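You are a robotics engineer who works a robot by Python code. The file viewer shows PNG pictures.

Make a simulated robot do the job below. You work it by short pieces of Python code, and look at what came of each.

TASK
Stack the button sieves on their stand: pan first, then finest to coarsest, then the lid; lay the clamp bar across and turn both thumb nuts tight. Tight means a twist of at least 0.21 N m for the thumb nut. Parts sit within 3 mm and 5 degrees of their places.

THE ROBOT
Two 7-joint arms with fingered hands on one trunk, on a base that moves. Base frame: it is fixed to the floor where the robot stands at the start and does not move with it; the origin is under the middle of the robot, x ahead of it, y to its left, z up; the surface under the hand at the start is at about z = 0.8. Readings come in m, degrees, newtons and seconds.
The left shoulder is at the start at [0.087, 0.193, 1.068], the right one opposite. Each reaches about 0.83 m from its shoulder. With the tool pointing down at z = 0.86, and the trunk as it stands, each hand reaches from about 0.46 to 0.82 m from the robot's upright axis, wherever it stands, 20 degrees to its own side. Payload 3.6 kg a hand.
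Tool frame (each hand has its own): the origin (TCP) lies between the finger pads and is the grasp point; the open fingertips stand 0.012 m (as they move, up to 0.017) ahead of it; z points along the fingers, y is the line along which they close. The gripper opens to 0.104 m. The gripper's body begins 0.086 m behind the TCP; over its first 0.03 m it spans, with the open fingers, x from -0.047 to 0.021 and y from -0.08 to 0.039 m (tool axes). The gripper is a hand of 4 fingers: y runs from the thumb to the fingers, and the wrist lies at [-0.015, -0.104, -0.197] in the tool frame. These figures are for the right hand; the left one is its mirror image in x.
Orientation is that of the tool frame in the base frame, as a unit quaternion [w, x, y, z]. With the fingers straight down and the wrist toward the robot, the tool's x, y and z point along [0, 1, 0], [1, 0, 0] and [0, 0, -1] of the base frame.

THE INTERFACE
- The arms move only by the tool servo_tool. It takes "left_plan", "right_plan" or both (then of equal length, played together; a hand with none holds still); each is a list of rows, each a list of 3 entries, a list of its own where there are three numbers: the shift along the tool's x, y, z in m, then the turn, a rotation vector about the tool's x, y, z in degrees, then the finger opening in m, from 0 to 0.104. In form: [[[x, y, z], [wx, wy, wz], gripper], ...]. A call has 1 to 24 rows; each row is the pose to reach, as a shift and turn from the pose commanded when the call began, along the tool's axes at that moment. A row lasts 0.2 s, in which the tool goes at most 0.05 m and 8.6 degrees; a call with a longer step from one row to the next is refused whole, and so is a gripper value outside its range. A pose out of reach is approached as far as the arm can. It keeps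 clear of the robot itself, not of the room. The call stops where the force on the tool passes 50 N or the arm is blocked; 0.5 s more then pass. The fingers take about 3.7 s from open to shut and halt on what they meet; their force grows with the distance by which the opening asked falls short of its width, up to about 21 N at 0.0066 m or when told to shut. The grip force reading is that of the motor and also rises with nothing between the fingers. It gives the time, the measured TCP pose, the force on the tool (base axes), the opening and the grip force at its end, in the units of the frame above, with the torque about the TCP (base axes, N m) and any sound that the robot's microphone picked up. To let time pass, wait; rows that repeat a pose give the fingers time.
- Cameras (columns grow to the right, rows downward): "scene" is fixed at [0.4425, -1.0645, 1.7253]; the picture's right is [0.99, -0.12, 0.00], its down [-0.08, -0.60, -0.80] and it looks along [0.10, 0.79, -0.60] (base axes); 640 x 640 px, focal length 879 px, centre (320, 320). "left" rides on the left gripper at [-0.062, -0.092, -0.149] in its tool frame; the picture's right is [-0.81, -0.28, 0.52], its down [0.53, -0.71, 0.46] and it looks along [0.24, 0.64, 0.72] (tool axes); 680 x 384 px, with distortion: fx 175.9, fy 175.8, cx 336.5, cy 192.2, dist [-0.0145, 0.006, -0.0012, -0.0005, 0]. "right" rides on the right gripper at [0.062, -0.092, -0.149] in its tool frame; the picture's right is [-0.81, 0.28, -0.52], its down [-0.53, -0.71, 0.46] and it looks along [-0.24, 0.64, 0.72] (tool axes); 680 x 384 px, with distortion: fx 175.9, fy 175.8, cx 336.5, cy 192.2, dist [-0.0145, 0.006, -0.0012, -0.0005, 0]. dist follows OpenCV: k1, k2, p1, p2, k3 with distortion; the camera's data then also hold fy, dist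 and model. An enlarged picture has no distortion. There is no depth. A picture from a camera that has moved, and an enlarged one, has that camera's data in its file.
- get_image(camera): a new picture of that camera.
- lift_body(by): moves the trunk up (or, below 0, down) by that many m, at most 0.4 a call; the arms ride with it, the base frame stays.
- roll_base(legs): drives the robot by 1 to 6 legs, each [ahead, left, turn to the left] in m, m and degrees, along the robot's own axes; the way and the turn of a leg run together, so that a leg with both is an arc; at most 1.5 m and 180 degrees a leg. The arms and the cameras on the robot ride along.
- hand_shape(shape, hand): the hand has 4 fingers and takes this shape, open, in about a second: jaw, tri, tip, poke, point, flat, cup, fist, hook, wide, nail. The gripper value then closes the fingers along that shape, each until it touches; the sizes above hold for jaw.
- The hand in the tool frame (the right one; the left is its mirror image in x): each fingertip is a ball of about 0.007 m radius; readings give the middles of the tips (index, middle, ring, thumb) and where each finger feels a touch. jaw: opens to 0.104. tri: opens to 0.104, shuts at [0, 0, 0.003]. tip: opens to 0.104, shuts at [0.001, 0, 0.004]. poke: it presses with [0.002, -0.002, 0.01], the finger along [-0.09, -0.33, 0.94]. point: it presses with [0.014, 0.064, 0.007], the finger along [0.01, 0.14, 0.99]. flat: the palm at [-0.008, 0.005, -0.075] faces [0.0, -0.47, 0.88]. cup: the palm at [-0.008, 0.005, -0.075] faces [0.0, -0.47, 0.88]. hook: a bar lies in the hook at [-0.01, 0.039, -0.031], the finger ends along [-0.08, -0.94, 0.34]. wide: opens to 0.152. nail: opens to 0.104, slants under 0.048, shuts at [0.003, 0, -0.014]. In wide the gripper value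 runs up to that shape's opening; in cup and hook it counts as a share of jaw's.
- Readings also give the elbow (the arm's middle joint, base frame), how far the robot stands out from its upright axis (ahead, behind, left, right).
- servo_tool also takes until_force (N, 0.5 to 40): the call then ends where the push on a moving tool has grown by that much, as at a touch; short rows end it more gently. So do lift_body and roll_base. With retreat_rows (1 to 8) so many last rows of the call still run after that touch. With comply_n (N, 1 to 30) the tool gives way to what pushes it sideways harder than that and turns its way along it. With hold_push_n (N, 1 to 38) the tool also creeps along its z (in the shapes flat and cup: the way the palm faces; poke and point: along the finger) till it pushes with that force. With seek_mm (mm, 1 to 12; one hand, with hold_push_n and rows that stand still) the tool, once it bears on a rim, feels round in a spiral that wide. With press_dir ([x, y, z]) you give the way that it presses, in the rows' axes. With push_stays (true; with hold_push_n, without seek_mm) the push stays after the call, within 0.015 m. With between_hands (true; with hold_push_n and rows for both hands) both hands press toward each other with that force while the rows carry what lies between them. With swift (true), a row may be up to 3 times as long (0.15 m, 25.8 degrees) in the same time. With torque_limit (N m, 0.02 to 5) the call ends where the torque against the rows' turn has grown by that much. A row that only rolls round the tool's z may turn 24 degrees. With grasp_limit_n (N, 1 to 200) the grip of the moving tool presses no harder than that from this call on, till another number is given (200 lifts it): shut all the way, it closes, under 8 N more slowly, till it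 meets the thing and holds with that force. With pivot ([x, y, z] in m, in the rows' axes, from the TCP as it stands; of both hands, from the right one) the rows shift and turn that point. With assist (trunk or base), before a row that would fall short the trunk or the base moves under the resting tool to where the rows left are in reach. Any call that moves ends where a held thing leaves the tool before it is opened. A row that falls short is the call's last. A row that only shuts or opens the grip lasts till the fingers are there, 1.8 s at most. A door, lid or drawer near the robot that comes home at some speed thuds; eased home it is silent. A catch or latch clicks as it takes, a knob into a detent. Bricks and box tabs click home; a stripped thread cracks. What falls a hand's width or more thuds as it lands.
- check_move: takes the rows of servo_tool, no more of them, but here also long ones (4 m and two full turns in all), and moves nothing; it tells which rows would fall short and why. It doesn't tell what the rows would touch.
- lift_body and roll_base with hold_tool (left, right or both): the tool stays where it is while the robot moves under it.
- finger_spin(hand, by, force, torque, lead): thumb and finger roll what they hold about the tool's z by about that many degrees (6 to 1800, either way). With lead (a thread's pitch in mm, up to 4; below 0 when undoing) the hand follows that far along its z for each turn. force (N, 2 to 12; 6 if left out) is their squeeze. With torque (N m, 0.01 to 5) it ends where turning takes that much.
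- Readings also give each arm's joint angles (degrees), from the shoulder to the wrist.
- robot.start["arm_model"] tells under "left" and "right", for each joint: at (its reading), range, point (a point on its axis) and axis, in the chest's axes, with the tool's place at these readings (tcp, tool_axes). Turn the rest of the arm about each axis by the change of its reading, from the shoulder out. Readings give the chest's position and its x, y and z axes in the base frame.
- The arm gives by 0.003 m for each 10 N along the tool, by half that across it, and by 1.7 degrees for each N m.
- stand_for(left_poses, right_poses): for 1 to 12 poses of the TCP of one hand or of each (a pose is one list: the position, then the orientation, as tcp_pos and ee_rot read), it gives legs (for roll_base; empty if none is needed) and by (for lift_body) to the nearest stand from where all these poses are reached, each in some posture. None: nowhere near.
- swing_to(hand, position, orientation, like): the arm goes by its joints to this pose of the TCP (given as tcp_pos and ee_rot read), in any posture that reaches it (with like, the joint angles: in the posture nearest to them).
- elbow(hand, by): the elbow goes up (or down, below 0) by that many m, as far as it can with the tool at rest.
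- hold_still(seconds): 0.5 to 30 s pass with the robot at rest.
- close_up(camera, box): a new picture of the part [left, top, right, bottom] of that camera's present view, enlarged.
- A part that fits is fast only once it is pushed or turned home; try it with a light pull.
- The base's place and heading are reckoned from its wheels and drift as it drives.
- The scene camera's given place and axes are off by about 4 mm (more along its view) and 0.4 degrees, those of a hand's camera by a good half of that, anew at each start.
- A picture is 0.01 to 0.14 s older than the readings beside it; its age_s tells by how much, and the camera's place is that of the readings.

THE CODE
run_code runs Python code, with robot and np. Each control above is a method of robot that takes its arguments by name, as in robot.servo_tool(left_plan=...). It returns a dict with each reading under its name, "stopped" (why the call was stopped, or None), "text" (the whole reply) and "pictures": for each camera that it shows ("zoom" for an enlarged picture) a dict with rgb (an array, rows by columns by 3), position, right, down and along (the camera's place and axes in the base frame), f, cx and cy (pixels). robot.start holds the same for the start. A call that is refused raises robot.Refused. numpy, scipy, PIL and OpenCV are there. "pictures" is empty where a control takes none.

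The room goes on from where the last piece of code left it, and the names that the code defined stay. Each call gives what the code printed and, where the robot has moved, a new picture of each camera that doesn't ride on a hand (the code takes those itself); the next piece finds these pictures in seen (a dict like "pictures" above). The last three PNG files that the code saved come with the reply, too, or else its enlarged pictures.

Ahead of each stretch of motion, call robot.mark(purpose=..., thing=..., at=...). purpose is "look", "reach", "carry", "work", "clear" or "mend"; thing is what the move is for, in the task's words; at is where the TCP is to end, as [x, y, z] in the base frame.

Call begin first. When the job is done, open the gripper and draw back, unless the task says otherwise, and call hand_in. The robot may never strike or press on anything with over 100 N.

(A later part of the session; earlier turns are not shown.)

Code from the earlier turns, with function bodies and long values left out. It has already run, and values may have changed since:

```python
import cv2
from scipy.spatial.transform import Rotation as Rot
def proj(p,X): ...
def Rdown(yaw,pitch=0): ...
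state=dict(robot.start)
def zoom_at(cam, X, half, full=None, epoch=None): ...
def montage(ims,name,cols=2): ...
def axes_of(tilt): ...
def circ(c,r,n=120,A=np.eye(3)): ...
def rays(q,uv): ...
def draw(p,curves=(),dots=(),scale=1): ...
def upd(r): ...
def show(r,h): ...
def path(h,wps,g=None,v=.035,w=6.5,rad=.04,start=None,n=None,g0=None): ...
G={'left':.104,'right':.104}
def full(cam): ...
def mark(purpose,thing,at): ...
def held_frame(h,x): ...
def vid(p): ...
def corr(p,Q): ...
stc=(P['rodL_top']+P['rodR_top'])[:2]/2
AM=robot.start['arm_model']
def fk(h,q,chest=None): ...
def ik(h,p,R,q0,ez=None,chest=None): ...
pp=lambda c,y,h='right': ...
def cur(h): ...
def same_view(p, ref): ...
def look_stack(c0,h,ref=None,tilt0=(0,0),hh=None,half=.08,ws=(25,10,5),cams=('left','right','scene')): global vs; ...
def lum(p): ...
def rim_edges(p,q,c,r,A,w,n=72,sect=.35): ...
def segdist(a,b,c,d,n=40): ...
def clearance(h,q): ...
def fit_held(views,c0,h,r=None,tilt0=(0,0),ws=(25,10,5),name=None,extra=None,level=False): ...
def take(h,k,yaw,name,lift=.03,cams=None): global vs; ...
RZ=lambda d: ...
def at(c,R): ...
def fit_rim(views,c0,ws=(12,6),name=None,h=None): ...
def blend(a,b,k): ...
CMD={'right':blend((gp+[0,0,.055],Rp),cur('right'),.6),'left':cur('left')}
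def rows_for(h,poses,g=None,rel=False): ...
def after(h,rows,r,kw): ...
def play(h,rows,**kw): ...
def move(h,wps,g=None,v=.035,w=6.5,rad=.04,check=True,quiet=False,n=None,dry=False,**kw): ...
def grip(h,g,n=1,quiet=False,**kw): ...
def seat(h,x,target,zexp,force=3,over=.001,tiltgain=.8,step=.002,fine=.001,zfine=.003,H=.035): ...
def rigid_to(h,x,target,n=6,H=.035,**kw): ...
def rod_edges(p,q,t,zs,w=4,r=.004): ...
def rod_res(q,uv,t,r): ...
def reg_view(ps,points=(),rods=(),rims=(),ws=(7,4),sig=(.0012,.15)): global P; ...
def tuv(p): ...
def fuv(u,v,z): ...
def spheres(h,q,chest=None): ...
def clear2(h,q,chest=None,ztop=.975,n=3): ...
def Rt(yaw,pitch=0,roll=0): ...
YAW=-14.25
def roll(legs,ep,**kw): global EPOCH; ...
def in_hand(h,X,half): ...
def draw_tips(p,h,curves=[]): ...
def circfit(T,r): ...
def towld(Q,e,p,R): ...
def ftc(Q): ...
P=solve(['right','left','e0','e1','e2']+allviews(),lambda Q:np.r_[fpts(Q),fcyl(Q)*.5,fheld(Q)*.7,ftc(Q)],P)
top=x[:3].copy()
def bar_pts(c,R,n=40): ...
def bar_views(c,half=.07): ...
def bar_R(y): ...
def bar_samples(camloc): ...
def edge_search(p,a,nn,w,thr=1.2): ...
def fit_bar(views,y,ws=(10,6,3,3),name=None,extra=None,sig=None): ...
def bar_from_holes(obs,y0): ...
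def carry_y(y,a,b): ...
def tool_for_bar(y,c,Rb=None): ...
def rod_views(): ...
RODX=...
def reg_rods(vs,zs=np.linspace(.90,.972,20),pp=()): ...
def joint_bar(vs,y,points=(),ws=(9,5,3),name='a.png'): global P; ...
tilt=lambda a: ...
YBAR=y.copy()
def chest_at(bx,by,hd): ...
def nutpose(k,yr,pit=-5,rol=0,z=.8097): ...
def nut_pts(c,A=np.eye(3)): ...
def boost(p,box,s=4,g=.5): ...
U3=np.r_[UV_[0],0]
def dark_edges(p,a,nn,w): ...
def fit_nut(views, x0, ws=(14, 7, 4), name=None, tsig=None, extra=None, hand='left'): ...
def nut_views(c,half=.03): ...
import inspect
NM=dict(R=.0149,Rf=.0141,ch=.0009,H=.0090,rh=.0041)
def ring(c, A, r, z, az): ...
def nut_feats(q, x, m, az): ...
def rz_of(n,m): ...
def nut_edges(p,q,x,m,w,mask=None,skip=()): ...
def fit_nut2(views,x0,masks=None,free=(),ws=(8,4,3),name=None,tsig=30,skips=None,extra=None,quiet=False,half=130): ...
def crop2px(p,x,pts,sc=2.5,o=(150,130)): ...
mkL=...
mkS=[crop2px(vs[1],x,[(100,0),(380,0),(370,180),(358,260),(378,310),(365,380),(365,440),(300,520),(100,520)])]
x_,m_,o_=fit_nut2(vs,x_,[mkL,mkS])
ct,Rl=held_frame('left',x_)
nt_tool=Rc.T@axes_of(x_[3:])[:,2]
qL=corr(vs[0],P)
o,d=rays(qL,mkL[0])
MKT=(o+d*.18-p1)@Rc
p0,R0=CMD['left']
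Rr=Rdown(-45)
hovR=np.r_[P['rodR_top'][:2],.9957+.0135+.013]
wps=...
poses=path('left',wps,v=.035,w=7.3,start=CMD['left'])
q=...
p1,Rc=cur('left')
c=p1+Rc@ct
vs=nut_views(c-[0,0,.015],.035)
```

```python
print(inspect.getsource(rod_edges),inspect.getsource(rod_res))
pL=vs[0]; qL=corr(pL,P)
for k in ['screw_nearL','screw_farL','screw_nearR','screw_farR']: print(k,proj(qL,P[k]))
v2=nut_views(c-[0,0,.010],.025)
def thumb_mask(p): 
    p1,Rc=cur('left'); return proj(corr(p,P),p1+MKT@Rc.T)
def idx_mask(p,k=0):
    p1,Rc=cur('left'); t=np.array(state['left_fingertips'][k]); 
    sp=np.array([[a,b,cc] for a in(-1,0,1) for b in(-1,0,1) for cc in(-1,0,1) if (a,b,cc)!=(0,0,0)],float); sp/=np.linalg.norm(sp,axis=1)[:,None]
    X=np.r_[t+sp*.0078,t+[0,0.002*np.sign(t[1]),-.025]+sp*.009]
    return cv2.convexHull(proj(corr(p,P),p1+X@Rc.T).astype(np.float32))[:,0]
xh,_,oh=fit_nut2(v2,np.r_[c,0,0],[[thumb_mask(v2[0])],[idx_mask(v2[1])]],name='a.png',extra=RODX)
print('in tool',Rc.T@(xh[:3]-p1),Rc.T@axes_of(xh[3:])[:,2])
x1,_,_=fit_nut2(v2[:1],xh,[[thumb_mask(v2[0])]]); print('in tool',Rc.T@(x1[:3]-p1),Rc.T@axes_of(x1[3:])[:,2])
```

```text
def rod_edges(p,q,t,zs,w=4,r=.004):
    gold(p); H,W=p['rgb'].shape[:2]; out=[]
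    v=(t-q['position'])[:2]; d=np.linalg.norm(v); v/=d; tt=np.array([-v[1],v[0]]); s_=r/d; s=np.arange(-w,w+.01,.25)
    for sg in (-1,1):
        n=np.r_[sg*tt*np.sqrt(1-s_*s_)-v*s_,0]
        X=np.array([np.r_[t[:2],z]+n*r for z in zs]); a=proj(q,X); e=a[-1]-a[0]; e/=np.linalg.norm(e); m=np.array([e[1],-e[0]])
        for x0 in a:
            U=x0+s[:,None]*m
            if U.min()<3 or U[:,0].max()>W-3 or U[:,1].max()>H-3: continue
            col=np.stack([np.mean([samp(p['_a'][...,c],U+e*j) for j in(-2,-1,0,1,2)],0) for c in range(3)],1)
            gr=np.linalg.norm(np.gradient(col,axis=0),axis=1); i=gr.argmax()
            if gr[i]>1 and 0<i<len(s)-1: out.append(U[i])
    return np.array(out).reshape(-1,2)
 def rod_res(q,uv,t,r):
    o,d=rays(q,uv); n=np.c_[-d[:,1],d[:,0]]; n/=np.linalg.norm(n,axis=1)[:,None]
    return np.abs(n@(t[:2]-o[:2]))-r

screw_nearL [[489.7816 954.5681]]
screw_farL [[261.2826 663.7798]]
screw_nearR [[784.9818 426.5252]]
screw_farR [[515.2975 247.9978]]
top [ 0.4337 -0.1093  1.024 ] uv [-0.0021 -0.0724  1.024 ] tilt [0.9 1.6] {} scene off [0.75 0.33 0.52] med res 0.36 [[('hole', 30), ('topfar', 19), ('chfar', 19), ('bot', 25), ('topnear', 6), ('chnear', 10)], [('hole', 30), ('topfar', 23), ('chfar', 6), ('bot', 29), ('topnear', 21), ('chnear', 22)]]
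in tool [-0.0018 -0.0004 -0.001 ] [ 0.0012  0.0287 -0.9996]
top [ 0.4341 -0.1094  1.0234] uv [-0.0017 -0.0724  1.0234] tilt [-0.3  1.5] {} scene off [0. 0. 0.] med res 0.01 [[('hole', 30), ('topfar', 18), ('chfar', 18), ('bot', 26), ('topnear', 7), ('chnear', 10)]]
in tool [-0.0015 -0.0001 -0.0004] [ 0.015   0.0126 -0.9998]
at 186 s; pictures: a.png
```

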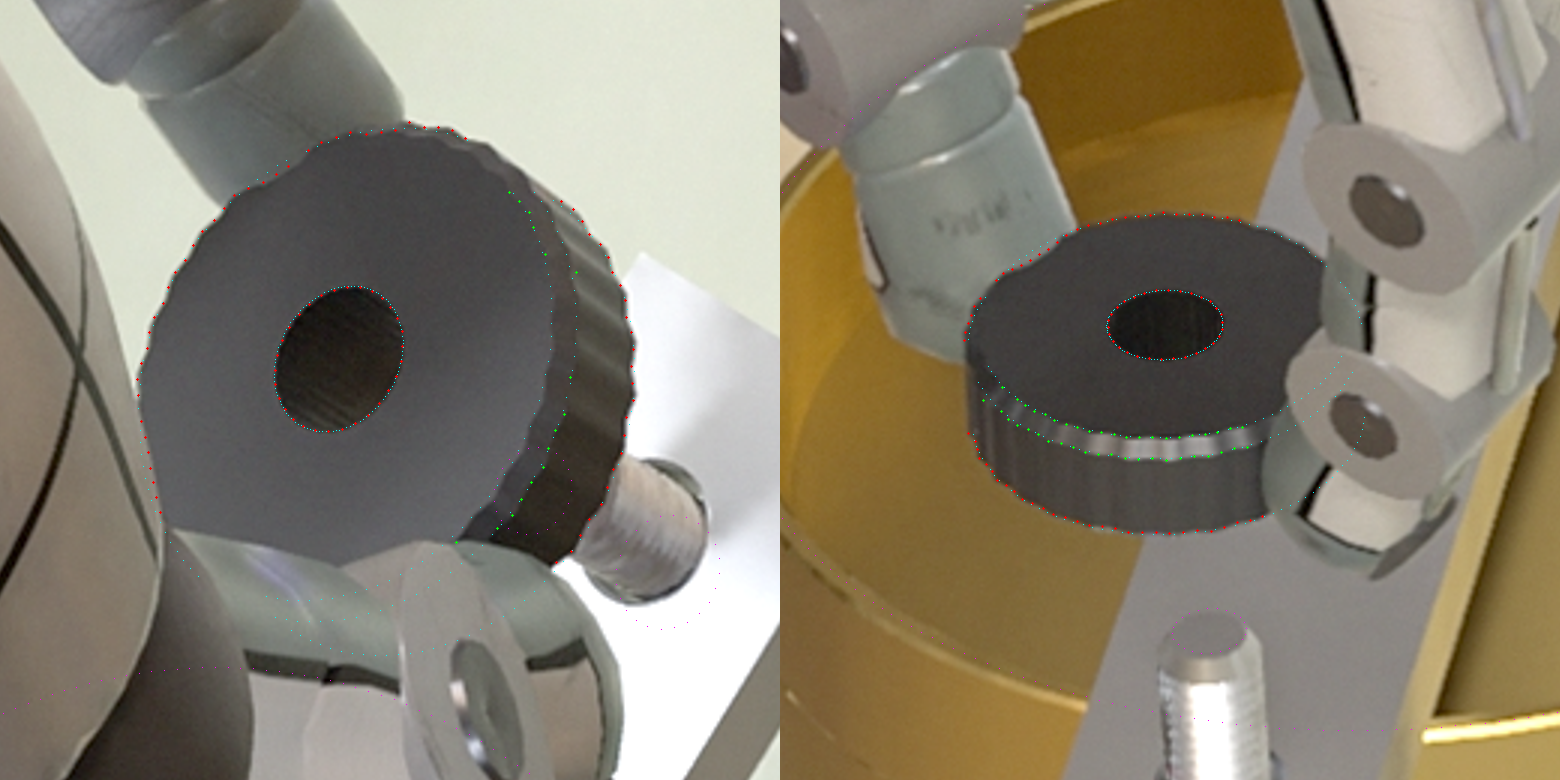

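```python
fL=full('left')
pz=zoom_at('left',np.r_[P['rodR_top'][:2],.93],.04,fL); qz=corr(pz,P)
zs=np.r_[np.linspace(.84,.945,25)]
uv=rod_edges(pz,qz,P['rodR_top'],zs,8,.00385)
im=draw(pz,[(proj(qz,RODX),'magenta')],[(uv,'red'),(proj(qz,P['screw_farR']),'lime')],2); im.save('a.png')
print(proj(qz,P['screw_farR']), rod_res(qz,uv,P['rodR_top'],.00385).round(4))
```

```text
[[358.0576 159.2633]] [ 0.0006  0.0013  0.0013  0.0013  0.0014  0.0013  0.0013  0.0013  0.0012  0.0013  0.0013  0.0013  0.0013  0.0013  0.0013 -0.0016 -0.0013 -0.0012  0.0009
 -0.001  -0.0009 -0.0009  0.0008  0.0009  0.0011 -0.0013 -0.0013 -0.0013 -0.0014 -0.0013 -0.0014 -0.0013 -0.0014 -0.0014 -0.0013 -0.0013 -0.0013 -0.0013
 -0.0013 -0.0013 -0.0014 -0.0014 -0.0013 -0.0013 -0.0013 -0.0014 -0.0013 -0.0013 -0.0013 -0.0013]
at 186 s; pictures: a.png
```

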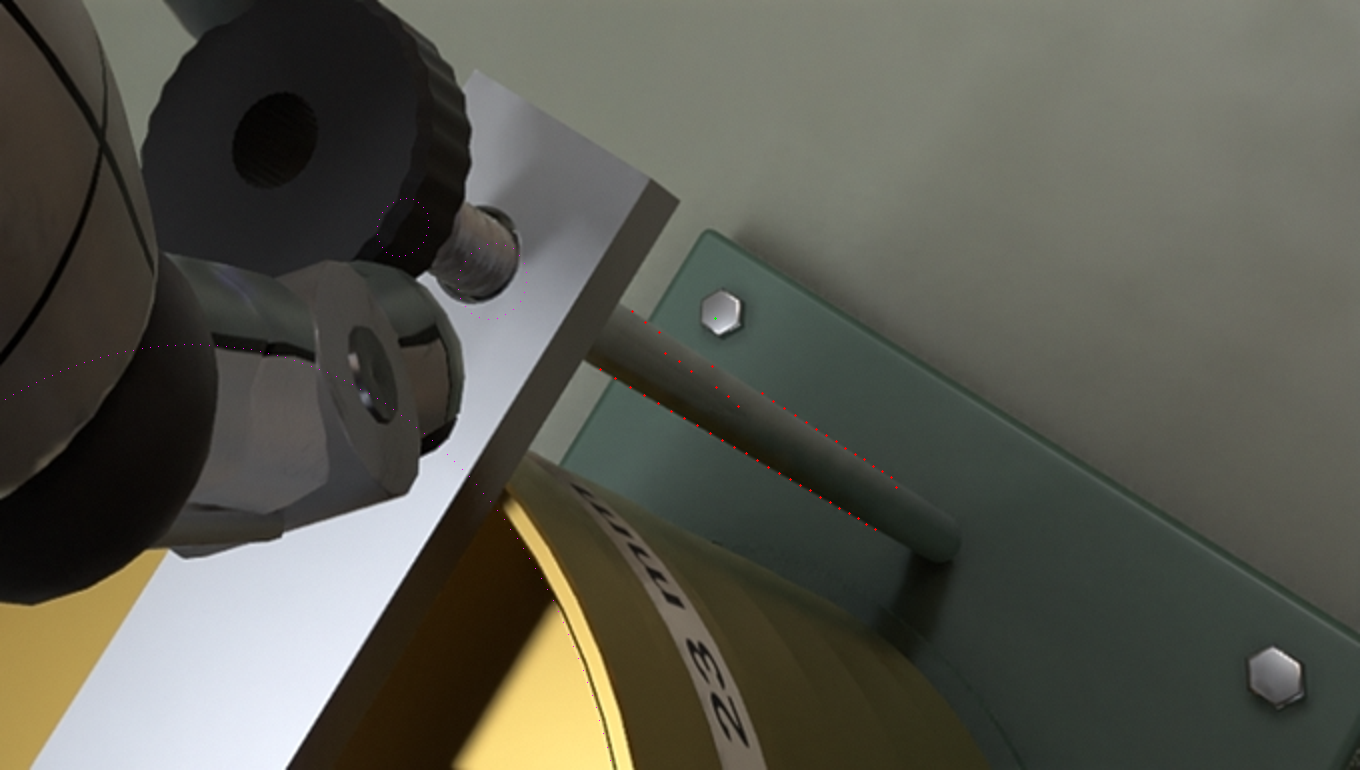

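```python
print(vid(pz),vid(v2[0]))
reg_view(pz,points=[(pz,'screw_farR',(360,156)),(pz,'screw_nearR',(637.5,338))],rods=[(pz,'rodR_top',zs)],rims=[(pz,top)],ws=(8,4))
xh,_,oh=fit_nut2(v2,xh,[[thumb_mask(v2[0])],[idx_mask(v2[1])]],name='a.png',extra=np.r_[RODX,circ(np.r_[P['rodR_top'][:2],.9819],.0046,30)])
print('in tool',Rc.T@(xh[:3]-p1),Rc.T@axes_of(xh[3:])[:,2])
bot=xh[:3]-axes_of(xh[3:])[:,2]*.0135; print('bottom - rod top',(bot-P['rodR_top'])*1000)
qs=corr(v2[1],P); uv=rod_edges(v2[1],qs,P['rodR_top'],np.linspace(.985,.993,8),6,.00385); print(rod_res(qs,uv,P['rodR_top'],.00385).round(4))
```

```text
v_l_0.3290_-0.0871_1.1726 v_l_0.3290_-0.0871_1.1726
v_l_0.3290_-0.0871_1.1726 [ 0.0012  0.0012  0.0001 -0.0003 -0.0042  0.0021] +- [0.6 0.6 0.7 1.7 1.8 1.6]
rms 0.5224082406925769 64
top [ 0.4332 -0.1083  1.0233] uv [-0.0028 -0.0716  1.0233] tilt [1.  1.5] {} scene off [1.19 0.33 0.52] med res 0.33 [[('hole', 30), ('topfar', 20), ('chfar', 17), ('bot', 24), ('topnear', 5), ('chnear', 9)], [('hole', 30), ('topfar', 23), ('chfar', 6), ('bot', 29), ('topnear', 21), ('chnear', 23)]]
in tool [-0.0014 -0.0014 -0.0003] [-0.0014  0.0278 -0.9996]
bottom - rod top [-2.9535  1.0401 14.0941]
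[ 0.0001  0.0001  0.      0.      0.0001  0.0001 -0.      0.0001 -0.0005 -0.0004 -0.0004 -0.0004 -0.0003  0.0001 -0.      0.0002]
at 186 s; pictures: a.png
```

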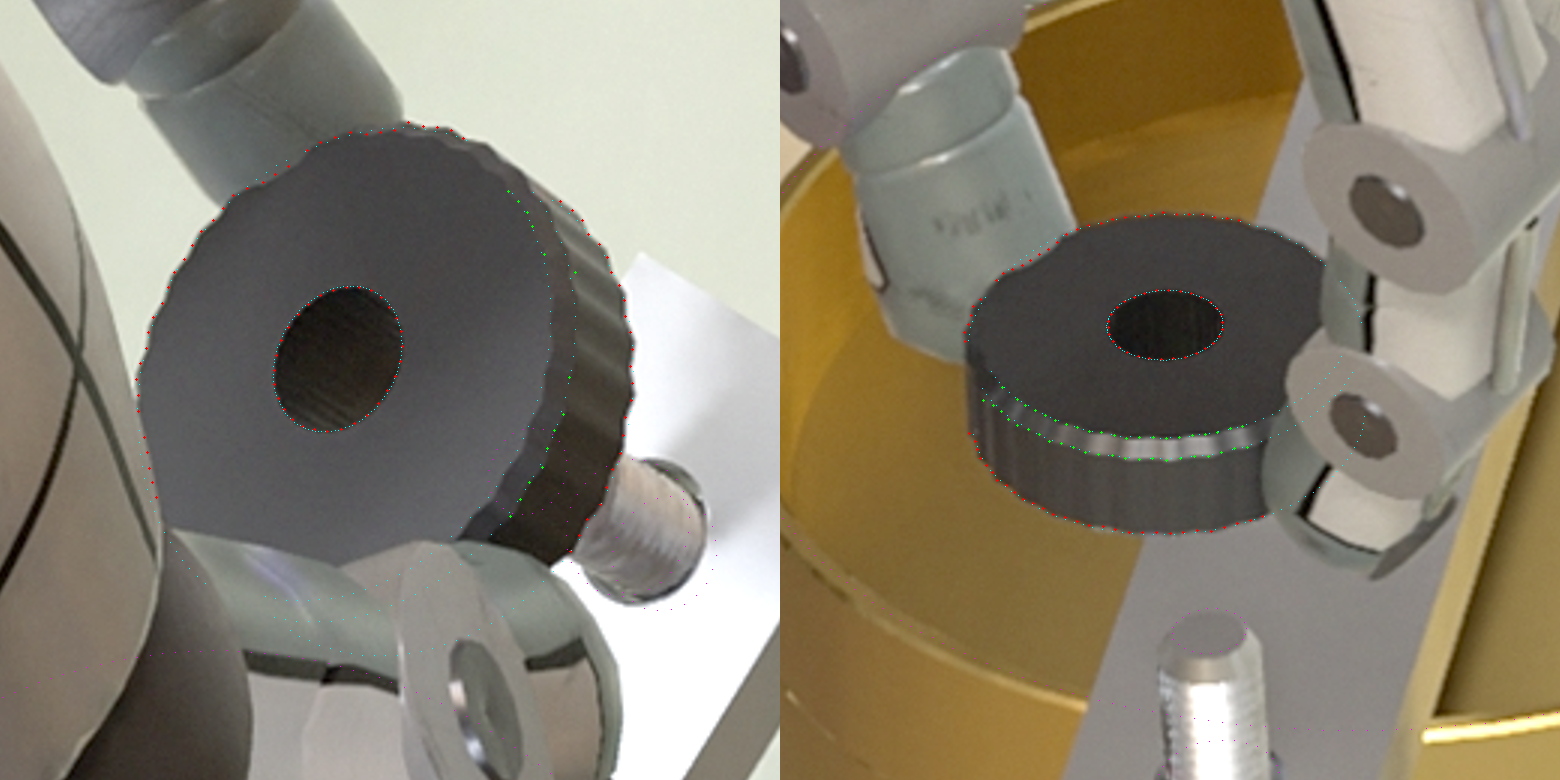

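```python
P['holeR']=np.r_[P['rodR_top'][:2],.9819]; P['holeL']=np.r_[P['rodL_top'][:2],.9819]
xs=np.r_[xh[:3]+oh*[1,.3,1],xh[3:]]
def nut_target(xs,rod,gap,tg=.65):
    A=axes_of(xs[3:]); bot=xs[:3]-A[:,2]*.0135; pm,Rm=cur('left'); pc,Rcm=CMD['left']
    dR=Rot.from_rotvec(np.r_[-xs[3:]*tg,0]).as_matrix()
    want=P[rod]+[0,0,gap]
    return want+dR@(pm-bot), dR@Rm
pt,Rt_=nut_target(xs,'rodR_top',.0045); print(pt,cur('left')[0],CMD['left'][0])
pm,Rm=cur('left')
r=move('left',[(pt,Rt_)],n=4)
p1,Rc=cur('left'); ctn=Rm.T@(xs[:3]-pm); c=p1+Rc@ctn; print(p1,c)
v2=nut_views(c-[0,0,.010],.025)
xh,_,oh=fit_nut2(v2,np.r_[c,0,0],[[thumb_mask(v2[0])],[idx_mask(v2[1])]],name='a.png',extra=np.r_[RODX,circ(P['holeR'],.0046,30)])
pz=zoom_at('left',np.r_[P['rodR_top'][:2],.93],.04,full('left')); qz=corr(pz,P)
uv=rod_edges(pz,qz,P['rodR_top'],zs,8,.00385); print(rod_res(qz,uv,P['rodR_top'],.00385).round(4))
```

```text
[ 0.4368 -0.1094  1.0129] [ 0.4352 -0.1084  1.023 ] [ 0.4356 -0.1089  1.0225]
  measured - commanded mm [0.1 0.7 0.6] deg [-0.19  0.    0.  ]
stopped: None
  t: 187.0
  left_tcp_pos: [0.4381, -0.1077, 1.0137]
  left_ee_rot: [0.01, 0.923, 0.385, 0.001]
  left_contact_force: [-0.4, 0.5, 0.0]
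  left_torque: [0.0, 0.03, 0.03]
  left_finger_gap: 0.0238
  left_grip_force: 9.5
  left_shape: tip
  left_fingertips: [[-0.0001, 0.0183, 0.0043], [0.0093, -0.0024, -0.0582], [0.025, -0.0052, -0.0654], [0.0004, -0.0205, 0.0033]]
  left_touch: [[-0.001, 0.0136, 0.0042], -, -, [0.0012, -0.0162, 0.0032]]
  left_joint angles: [138.6, 36.7, -71.5, 134.0, 79.7, -94.1, 78.3]
  left_elbow: [0.5257, 0.2157, 1.1442]
  left joints allow a turn about the tool's z of: [230.0, -110.0]
  robot x, y, heading: [0.0578, 0.0473, -25.9]
  chest position: [0.1221, 0.016, 1.08]
[ 0.4369 -0.1087  1.0135] [ 0.4361 -0.1085  1.0143]
top [ 0.4358 -0.1081  1.0139] uv [-0.0004 -0.0707  1.0139] tilt [0.2 0.2] {} scene off [0.3  0.04 0.06] med res 0.25 [[('hole', 30), ('topfar', 16), ('chfar', 12), ('bot', 24), ('topnear', 4), ('chnear', 11)], [('hole', 30), ('topfar', 22), ('chfar', 6), ('bot', 29), ('topnear', 21), ('chnear', 22)]]
[-0.0016 -0.0009 -0.0008 -0.0008 -0.0008 -0.0008 -0.0008 -0.0008 -0.0009 -0.0009 -0.0008 -0.0008 -0.0008 -0.0008 -0.0007 -0.0014 -0.0013 -0.0013  0.0017
 -0.0013 -0.0013 -0.0009 -0.0009 -0.0009  0.0009  0.0009  0.0008  0.0008  0.0008  0.0008  0.0009  0.0009  0.0009  0.0008  0.0008  0.0008  0.0008  0.0008
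  0.0008  0.0008  0.0008  0.0008  0.0008  0.0008  0.0007  0.0007  0.0007  0.0008  0.0007]
at 187 s; pictures: scene, a.png
```

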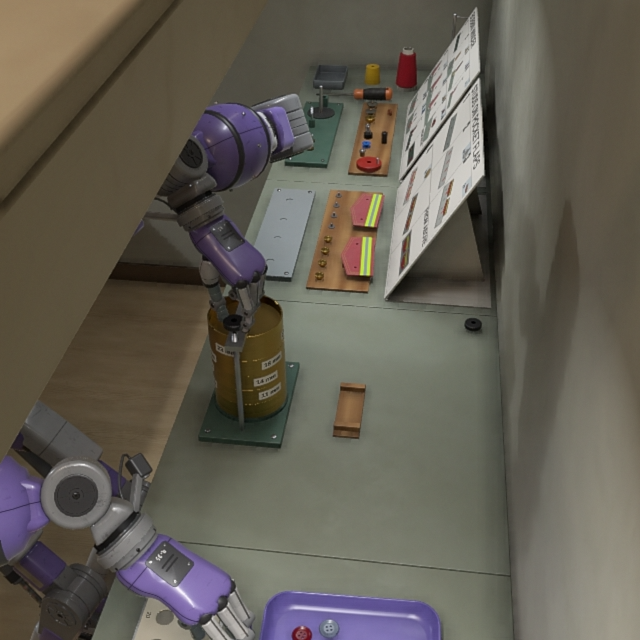

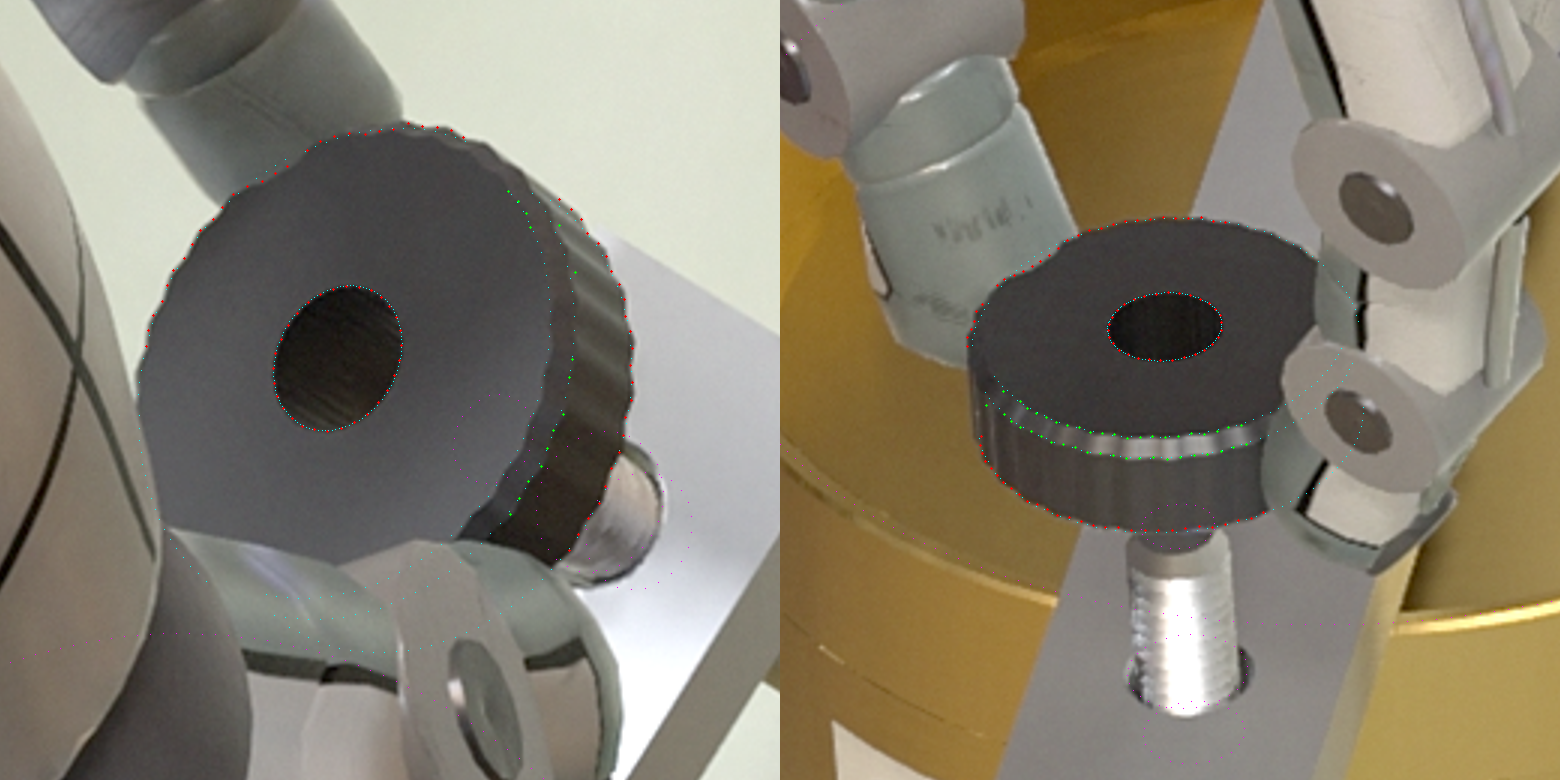

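```python
xs=np.r_[.4361,-.1089,1.0140,xh[3:]]; pm,Rm=cur('left'); ctn=Rm.T@(xs[:3]-pm); print(ctn)
p0,R0=CMD['left']
poses=[(p0+np.array([-.0002,-.0001,0])*min(1,k/2)-[0,0,.0012*k],R0) for k in range(1,13)]
r=play('left',rows_for('left',poses),until_force=2.5); show(r,'left')
def nut_look(c,rod='rodR_top',name='a.png',reg=True):
    v2=nut_views(c-[0,0,.010],.025)
    if reg:
        pz=zoom_at('left',np.r_[P[rod][:2],.93],.04,full('left')); 
        reg_view(pz,rods=[(pz,rod,np.linspace(.84,.94,25))],rims=[(pz,top)],ws=(8,4))
    xh,_,oh=fit_nut2(v2,np.r_[c,0,0],[[thumb_mask(v2[0])],[idx_mask(v2[1])]],name=name,extra=np.r_[circ(P[rod],.003,20),circ(np.r_[P[rod][:2],.9819],.0046,30)])
    xs=np.r_[xh[:3]+oh*[1,.3,1],xh[3:]]
    print('nut top - rod top mm',((xs[:3]-P[rod])*1000).round(1),'tilt',np.degrees(xs[3:]).round(1))
    return xs,v2
p1,Rc=cur('left'); xs,v2=nut_look(p1+Rc@ctn); print(p1,Rc.T@(xs[:3]-p1))
```

```text
[-0.0007 -0.0004 -0.0005]
  measured - commanded mm [ 0.5 -0.4  1. ] deg [-0.02  0.05  0.  ]
stopped: None
  t: 189.8
  left_tcp_pos: [0.4383, -0.1086, 0.9999]
  left_ee_rot: [0.009, 0.923, 0.385, 0.001]
  left_contact_force: [-1.1, -0.5, -0.2]
  left_torque: [-0.02, 0.0, 0.06]
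  left_finger_gap: 0.0238
  left_grip_force: 10.2
  left_shape: tip
  left_fingertips: [[-0.0001, 0.0183, 0.0043], [0.009, -0.0017, -0.0582], [0.0244, -0.0044, -0.0665], [0.0004, -0.0205, 0.0033]]
  left_touch: [[-0.0009, 0.013, 0.0038], -, -, [0.0006, -0.0156, 0.0033]]
  left_joint angles: [136.9, 36.9, -72.7, 135.4, 77.3, -93.5, 79.1]
  left_elbow: [0.5253, 0.2146, 1.1336]
  left joints allow a turn about the tool's z of: [230.0, -110.0]
  robot x, y, heading: [0.0578, 0.0473, -25.9]
  chest position: [0.1221, 0.0161, 1.08]
v_l_0.3277_-0.0855_1.1475 [-0.001  -0.0006 -0.0007 -0.0001 -0.0005  0.001 ] +- [0.5 0.6 1.1 2.  2.4 2.2]
rms 0.42799223312793977 62
top [ 0.436  -0.1094  1.0007] uv [ 0.0001 -0.072   1.0007] tilt [-0.  -0.1] {} scene off [ 0.19 -0.1  -0.12] med res 0.19 [[('hole', 23), ('topfar', 16), ('chfar', 12), ('bot', 24), ('topnear', 5), ('chnear', 9)], [('hole', 30), ('topfar', 23), ('chfar', 6), ('bot', 29), ('topnear', 21), ('chnear', 22)]]
nut top - rod top mm [ 0.3 -0.3  4.8] tilt [-0.  -0.1]
[ 0.4371 -0.1096  0.9997] [-0.0006 -0.0007 -0.0009]
at 190 s; pictures: scene, a.png
```

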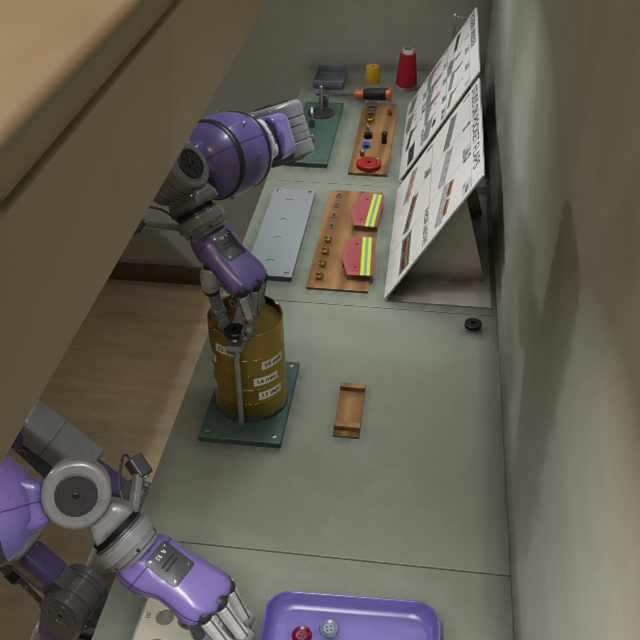

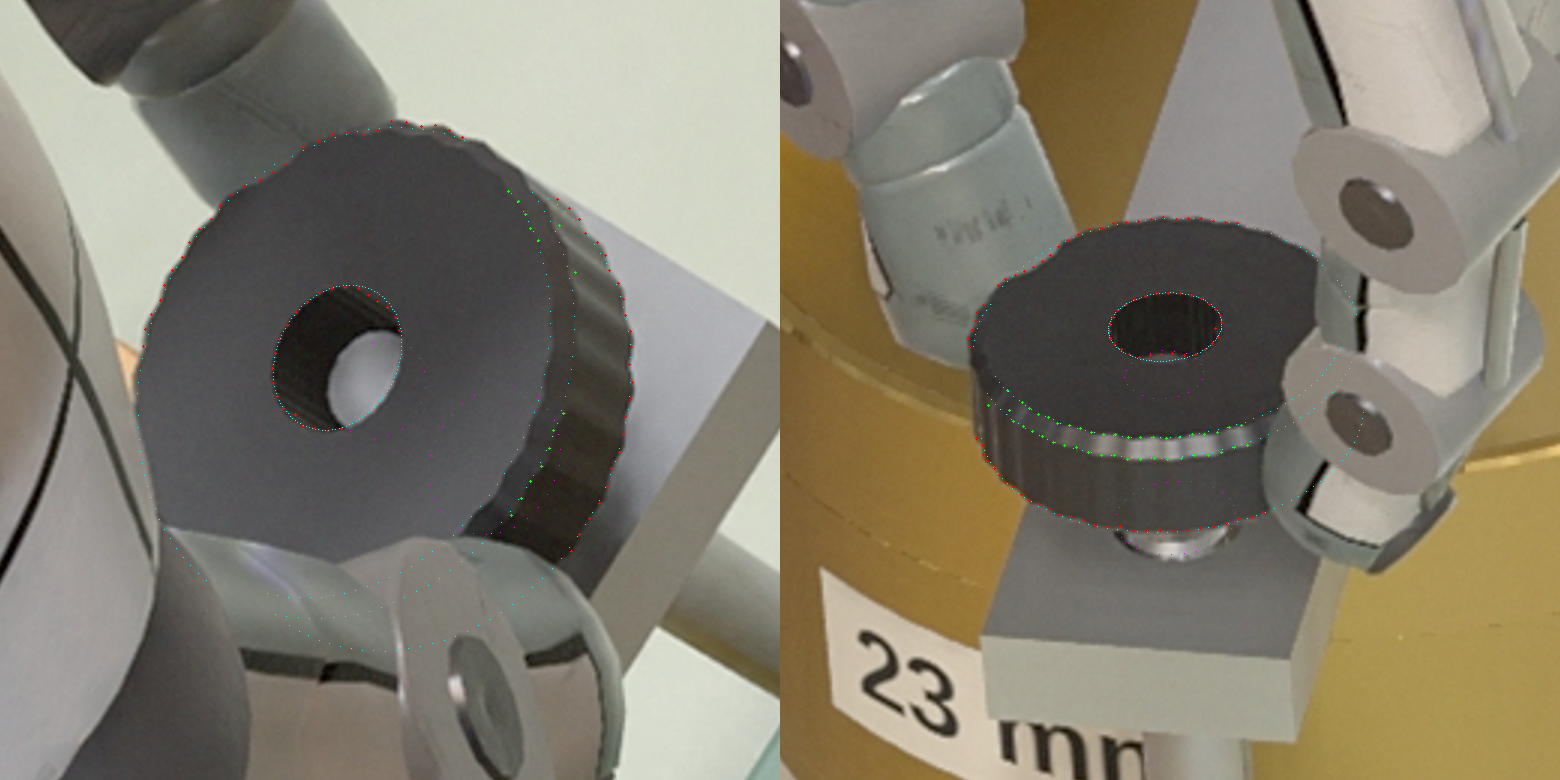

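```python
p0,R0=CMD['left']
poses=[(p0-[0,0,.0008*k],R0) for k in range(1,10)]
r=play('left',rows_for('left',poses),until_force=2.5); show(r,'left')
p1,Rc=cur('left'); xs,v2=nut_look(p1+Rc@ctn); print(p1,Rc.T@(xs[:3]-p1))
```

```text
stopped: stopped in row 4 (left hand): the force on the tool changed by as much as was asked; the commanded pose now lies on the row's line, as far along as the tool got
  t: 191.2
  left_tcp_pos: [0.4381, -0.1085, 0.9996]
  left_ee_rot: [0.01, 0.923, 0.385, 0.001]
  left_contact_force: [0.9, -0.4, 0.8]
  left_torque: [0.01, 0.02, 0.01]
  left_finger_gap: 0.0238
  left_grip_force: 10.4
  left_shape: tip
  left_fingertips: [[-0.0001, 0.0183, 0.0043], [0.009, -0.0017, -0.0582], [0.0244, -0.0044, -0.0665], [0.0004, -0.0205, 0.0033]]
  left_touch: [[-0.0006, 0.0135, 0.0038], -, -, [-0.0003, -0.0162, 0.0031]]
  left_joint angles: [136.8, 36.9, -72.7, 135.5, 77.1, -93.5, 79.2]
  left_elbow: [0.5253, 0.2146, 1.1336]
  left joints allow a turn about the tool's z of: [230.0, -110.0]
  robot x, y, heading: [0.0578, 0.0473, -25.9]
  chest position: [0.1221, 0.0161, 1.08]
  stopped in row 4 (left hand): the force on the tool changed by as much as was asked; the commanded pose now lies on the row's line, as far along as the tool got
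v_l_0.3282_-0.0858_1.1471 [-0.0006 -0.0001 -0.0007 -0.0008 -0.0004  0.001 ] +- [0.5 0.6 1.1 2.  2.4 2.2]
rms 0.3948297978335077 62
top [ 0.4362 -0.1094  1.0005] uv [ 0.0003 -0.0719  1.0005] tilt [-0.  -0.4] {} scene off [-0.44 -0.35 -0.5 ] med res 0.35 [[('hole', 23), ('topfar', 14), ('chfar', 13), ('bot', 24), ('topnear', 4), ('chnear', 11)], [('hole', 26), ('topfar', 23), ('chfar', 6), ('bot', 29), ('topnear', 22), ('chnear', 22)]]
nut top - rod top mm [-0.1 -0.3  4.3] tilt [-0.  -0.4]
[ 0.4369 -0.1095  0.9994] [-0.0008 -0.0008 -0.0006]
at 191 s; pictures: scene, a.png
```

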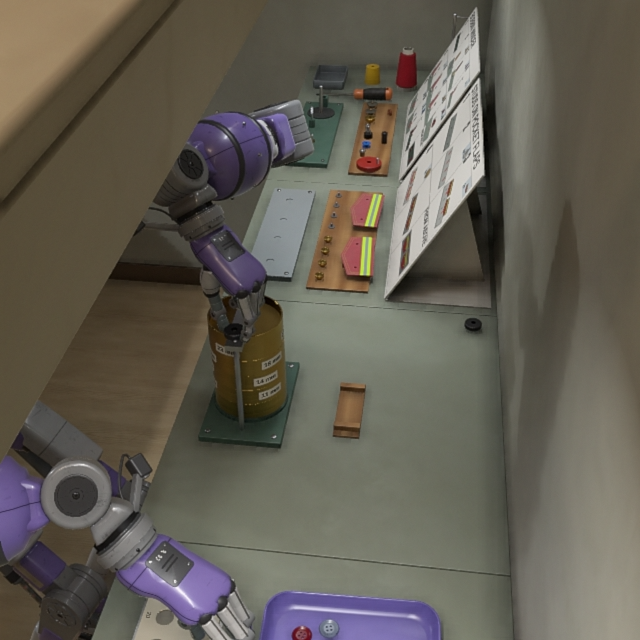

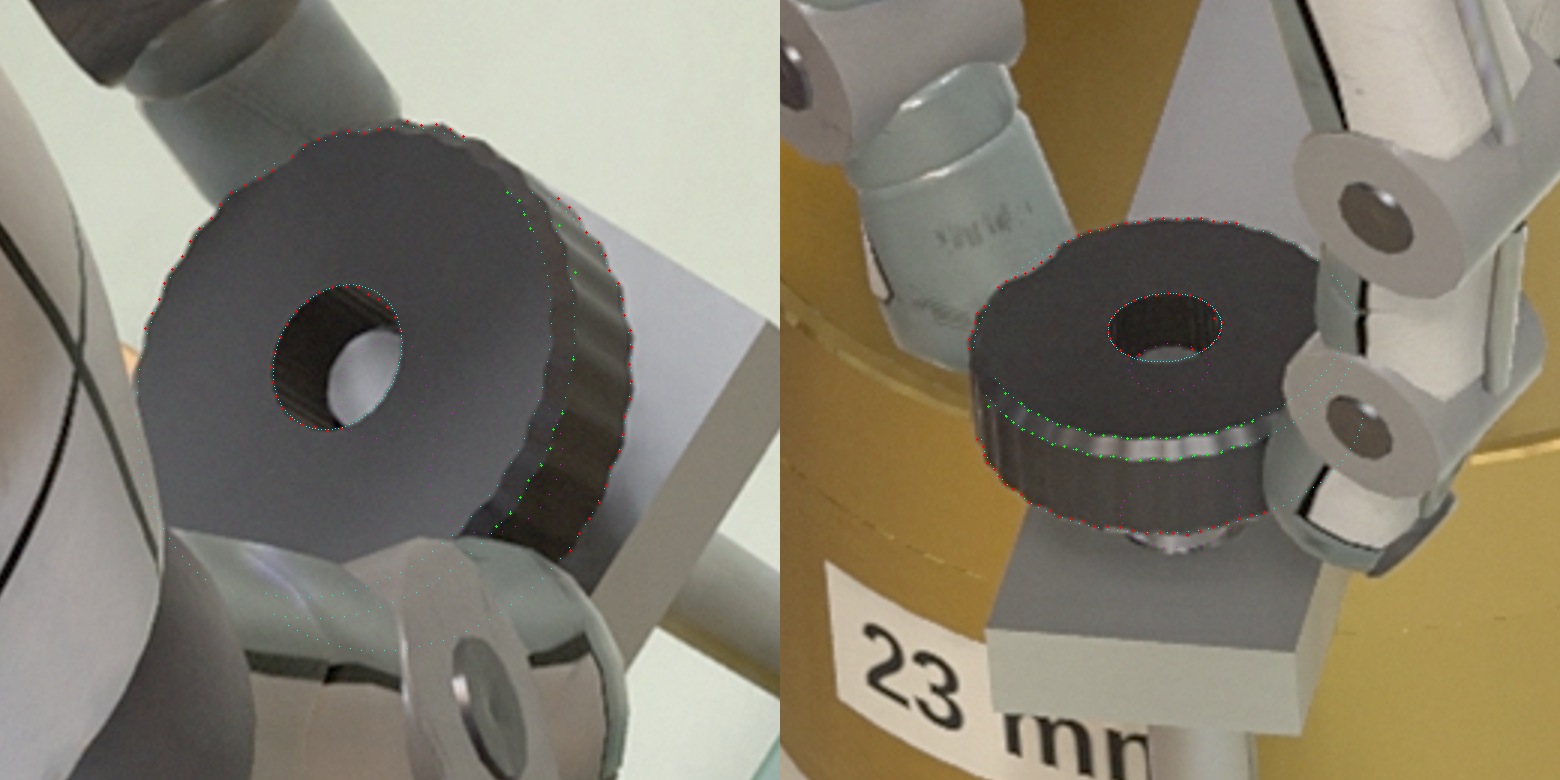

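```python
mark('work','thumb nut',cur('left')[0]-[0,0,.004])
z0=xs[2]
r=upd(robot.finger_spin(hand='left',by=360,force=6,torque=0.1,lead=1.25)); show(r,'left')
CMD['left']=cur('left'); G['left']=state['left_finger_gap']
xs,v2=nut_look(xs[:3]-[0,0,.001]); p1,Rc=cur('left'); print(p1,Rc.T@(xs[:3]-p1))
```

```text
stopped: None
  t: 215.5
  left_tcp_pos: [0.4388, -0.1099, 0.9976]
  left_ee_rot: [0.009, 0.923, 0.385, 0.001]
  left_contact_force: [0.1, 0.8, 2.0]
  left_torque: [0.04, -0.01, 0.0]
  left_finger_gap: 0.0312
  left_grip_force: 0.1
  left_shape: tip
  left_fingertips: [[-0.0001, 0.023, 0.0041], [0.0086, -0.0013, -0.0514], [0.0247, -0.0054, -0.0582], [-0.001, -0.0257, 0.003]]
  left_joint angles: [136.6, 36.9, -72.8, 135.6, 77.0, -93.5, 79.3]
  left_elbow: [0.5272, 0.2163, 1.1311]
  robot x, y, heading: [0.0578, 0.0473, -25.9]
  chest position: [0.1222, 0.0161, 1.08]
  fingers rolled: 361.0
  strokes: 12
v_l_0.3282_-0.0858_1.1456 [-0.0006 -0.0002 -0.0008 -0.001  -0.0003  0.0014] +- [0.5 0.6 1.2 2.  2.4 2.3]
rms 0.4296731535559777 60
top [ 0.4361 -0.1094  0.9988] uv [ 0.0002 -0.072   0.9988] tilt [-0.  -0.1] {} scene off [-0.38 -0.31 -0.47] med res 0.34 [[('hole', 24), ('topfar', 12), ('chfar', 9), ('bot', 21), ('topnear', 3), ('chnear', 10)], [('hole', 22), ('topfar', 28), ('chfar', 6), ('bot', 34), ('topnear', 26), ('chnear', 27)]]
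nut top - rod top mm [-0.2 -0.4  2.6] tilt [-0.  -0.1]
[ 0.4376 -0.1109  0.9974] [-0.0004 -0.0023 -0.001 ]
at 216 s; pictures: scene, a.png
```

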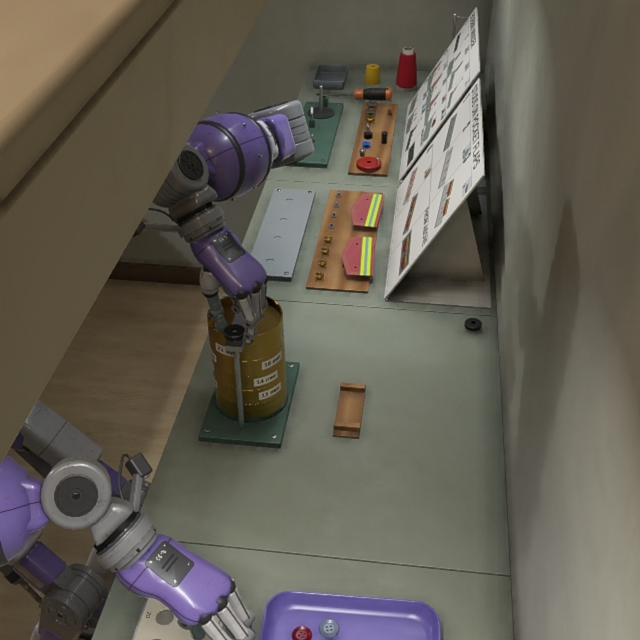

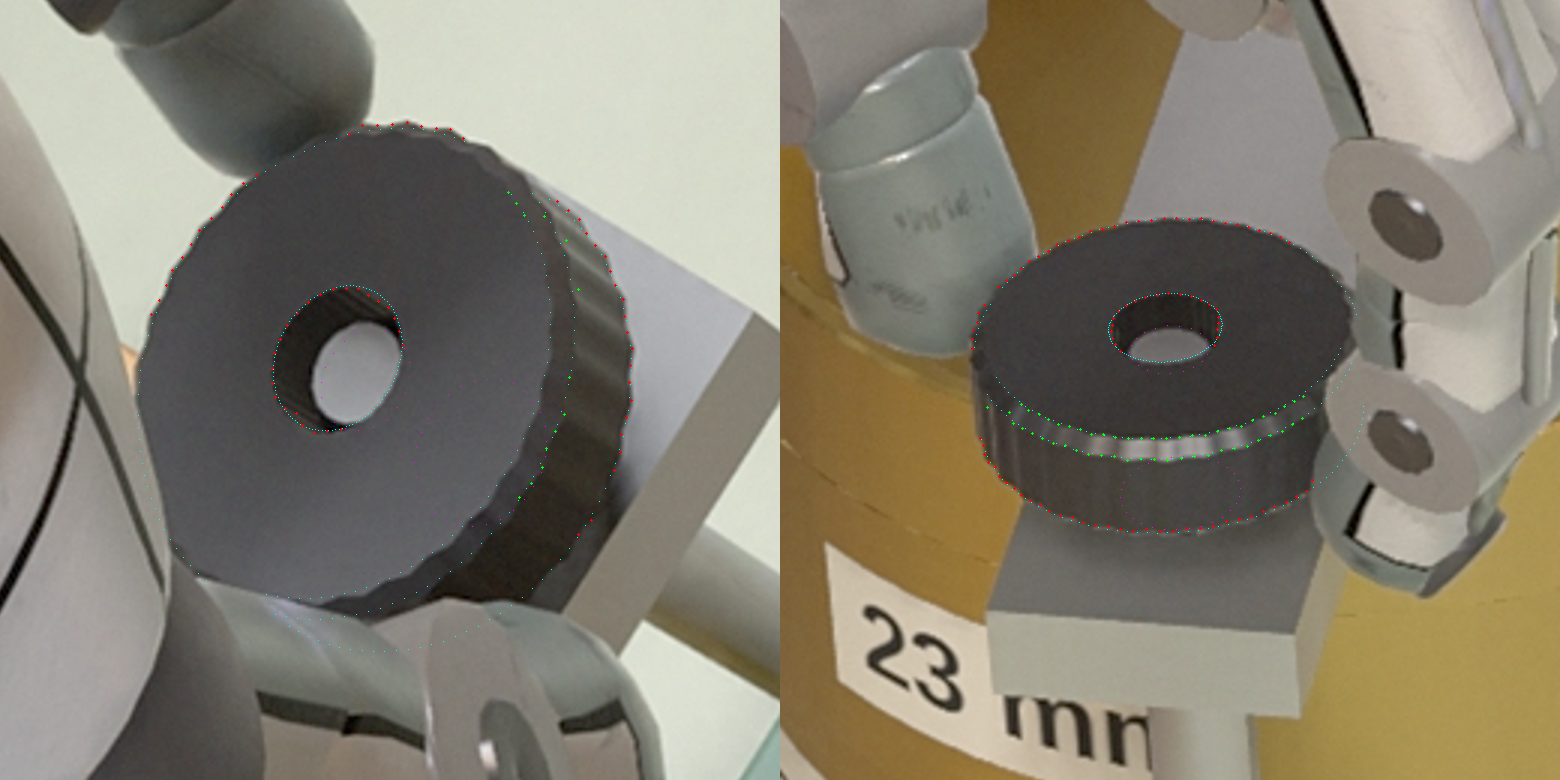

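```python
r=upd(robot.finger_spin(hand='left',by=570,force=6,torque=0.08,lead=1.4)); show(r,'left')
CMD['left']=cur('left'); G['left']=state['left_finger_gap']
xs,v2=nut_look(xs[:3]-[0,0,.0015]); p1,Rc=cur('left'); print(p1,Rc.T@(xs[:3]-p1))
pb=zoom_at('scene',np.r_[stc,.98],.09)
draw(pb,[(proj(corr(pb,P),bar_pts(YBAR)),'cyan')],scale=2).save('b.png')
```

```text
stopped: None
  t: 249.7
  left_tcp_pos: [0.4391, -0.1083, 0.9966]
  left_ee_rot: [0.009, 0.923, 0.385, 0.001]
  left_contact_force: [-0.7, 0.3, 1.6]
  left_mean force: [0.34, -0.01, 0.08]
  left_torque: [0.01, 0.0, 0.01]
  left_finger_gap: 0.0302
  left_grip_force: 0.1
  left_shape: tip
  left_fingertips: [[-0.0012, 0.0223, 0.0051], [0.0083, -0.0028, -0.0516], [0.0247, -0.0054, -0.0582], [-0.0001, -0.0265, 0.0034]]
  left_joint angles: [136.4, 37.0, -73.0, 135.7, 76.6, -93.4, 79.3]
  left_elbow: [0.5246, 0.2169, 1.133]
  robot x, y, heading: [0.0578, 0.0473, -25.9]
  chest position: [0.1222, 0.0161, 1.08]
  fingers rolled: 568.0
  strokes: 16
v_l_0.3283_-0.0850_1.1437 [-0.0004 -0.001  -0.0005  0.0006  0.0002  0.0004] +- [0.5 0.6 1.1 2.  2.4 2.2]
rms 0.37933925641901306 60
top [ 0.4358 -0.1094  0.9962] uv [-0.     -0.072   0.9962] tilt [ 0.1 -0.4] {} scene off [-0.17 -0.37 -0.55] med res 0.37 [[('hole', 22), ('topfar', 18), ('chfar', 17), ('bot', 25), ('topnear', 2), ('chnear', 9)], [('hole', 16), ('topfar', 27), ('chfar', 6), ('bot', 27), ('topnear', 25), ('chnear', 25)]]
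nut top - rod top mm [-0.2 -0.4 -0.1] tilt [ 0.1 -0.4]
[ 0.4379 -0.1093  0.9964] [-0.0018 -0.0015  0.0008]
Traceback (most recent call last):
  File "code101", line 5, in <module>
    draw(pb,[(proj(corr(pb,P),bar_pts(YBAR)),'cyan')],scale=2).save('b.png')
                              ~~~~~~~^^^^^^
TypeError: bar_pts() missing 1 required positional argument: 'R'
at 250 s; pictures: scene, a.png
```

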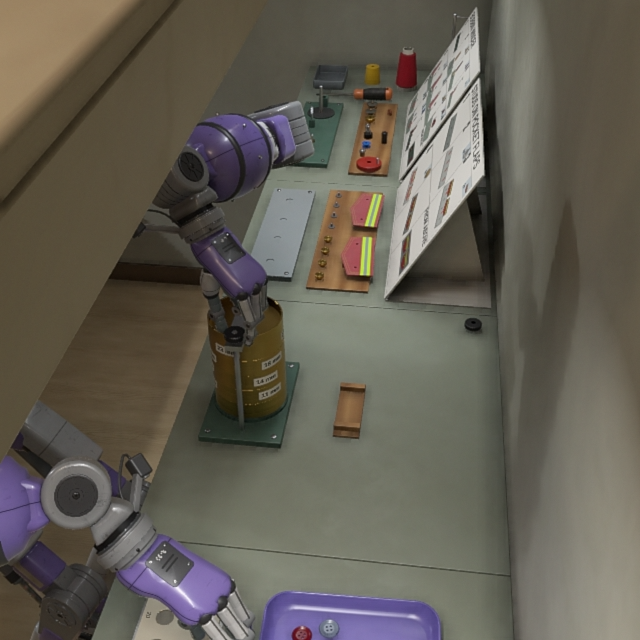

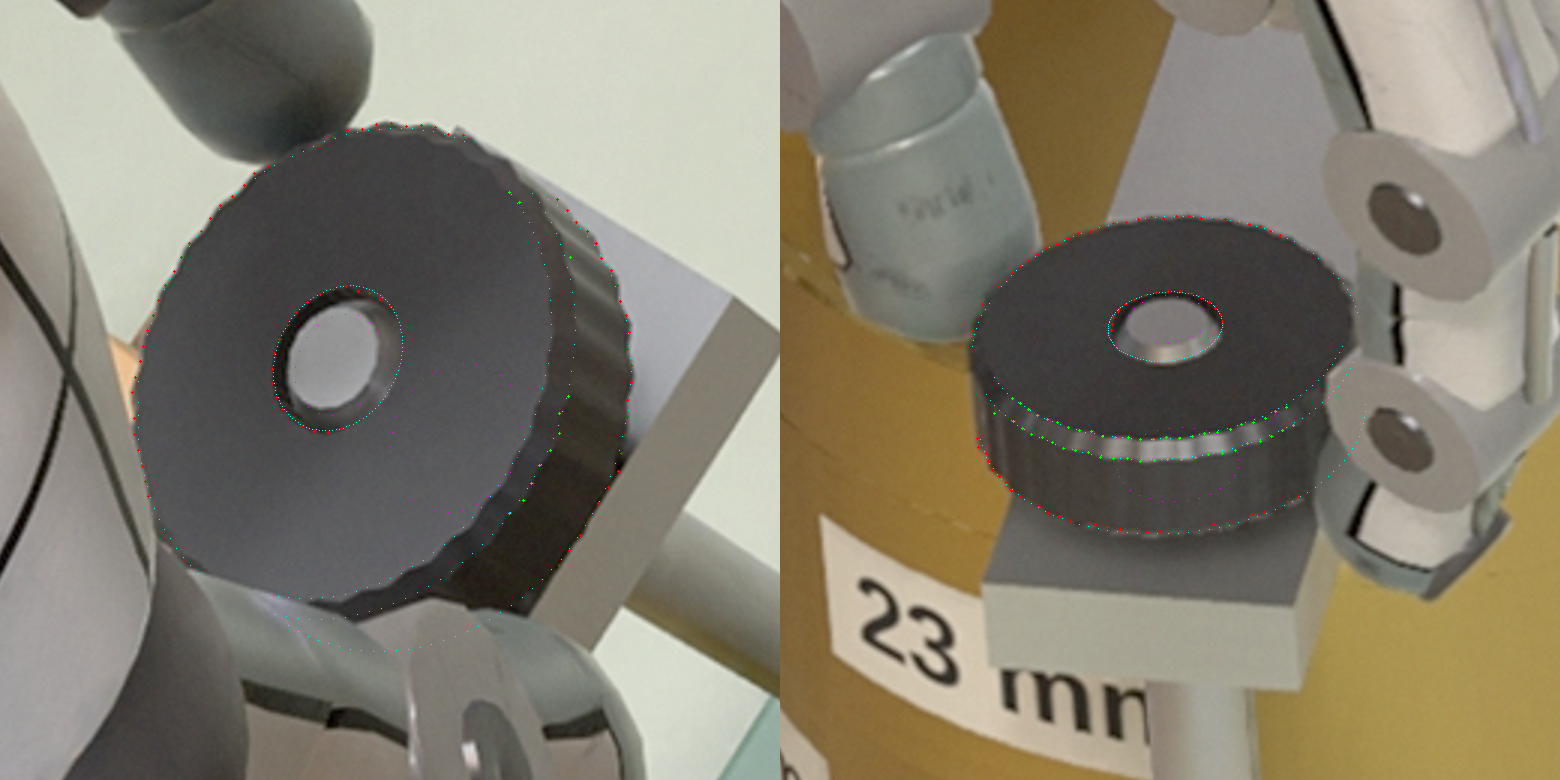

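```python
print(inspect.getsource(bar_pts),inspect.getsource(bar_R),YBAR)
def bar_look(name='b.png'):
    ims=[]
    for k in ['rodR_top','rodL_top']:
        pb=zoom_at('scene',P[k]-[0,0,.015],.03)
        im=draw(pb,[(proj(corr(pb,P),bar_pts(YBAR[:3],bar_R(YBAR))),'cyan'),(proj(corr(pb,P),circ(top,P['Ro'][0],200)),'magenta')],scale=2)
        ims.append(im.crop((300,300,980,980)))
    montage(ims,name)
bar_look()
```

```text
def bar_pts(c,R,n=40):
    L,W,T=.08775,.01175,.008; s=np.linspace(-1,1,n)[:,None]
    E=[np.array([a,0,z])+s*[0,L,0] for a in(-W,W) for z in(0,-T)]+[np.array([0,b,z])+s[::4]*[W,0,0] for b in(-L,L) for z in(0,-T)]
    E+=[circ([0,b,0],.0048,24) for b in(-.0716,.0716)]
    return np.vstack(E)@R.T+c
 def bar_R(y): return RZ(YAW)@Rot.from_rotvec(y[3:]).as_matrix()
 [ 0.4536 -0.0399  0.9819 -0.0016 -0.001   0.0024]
at 250 s; pictures: b.png
```

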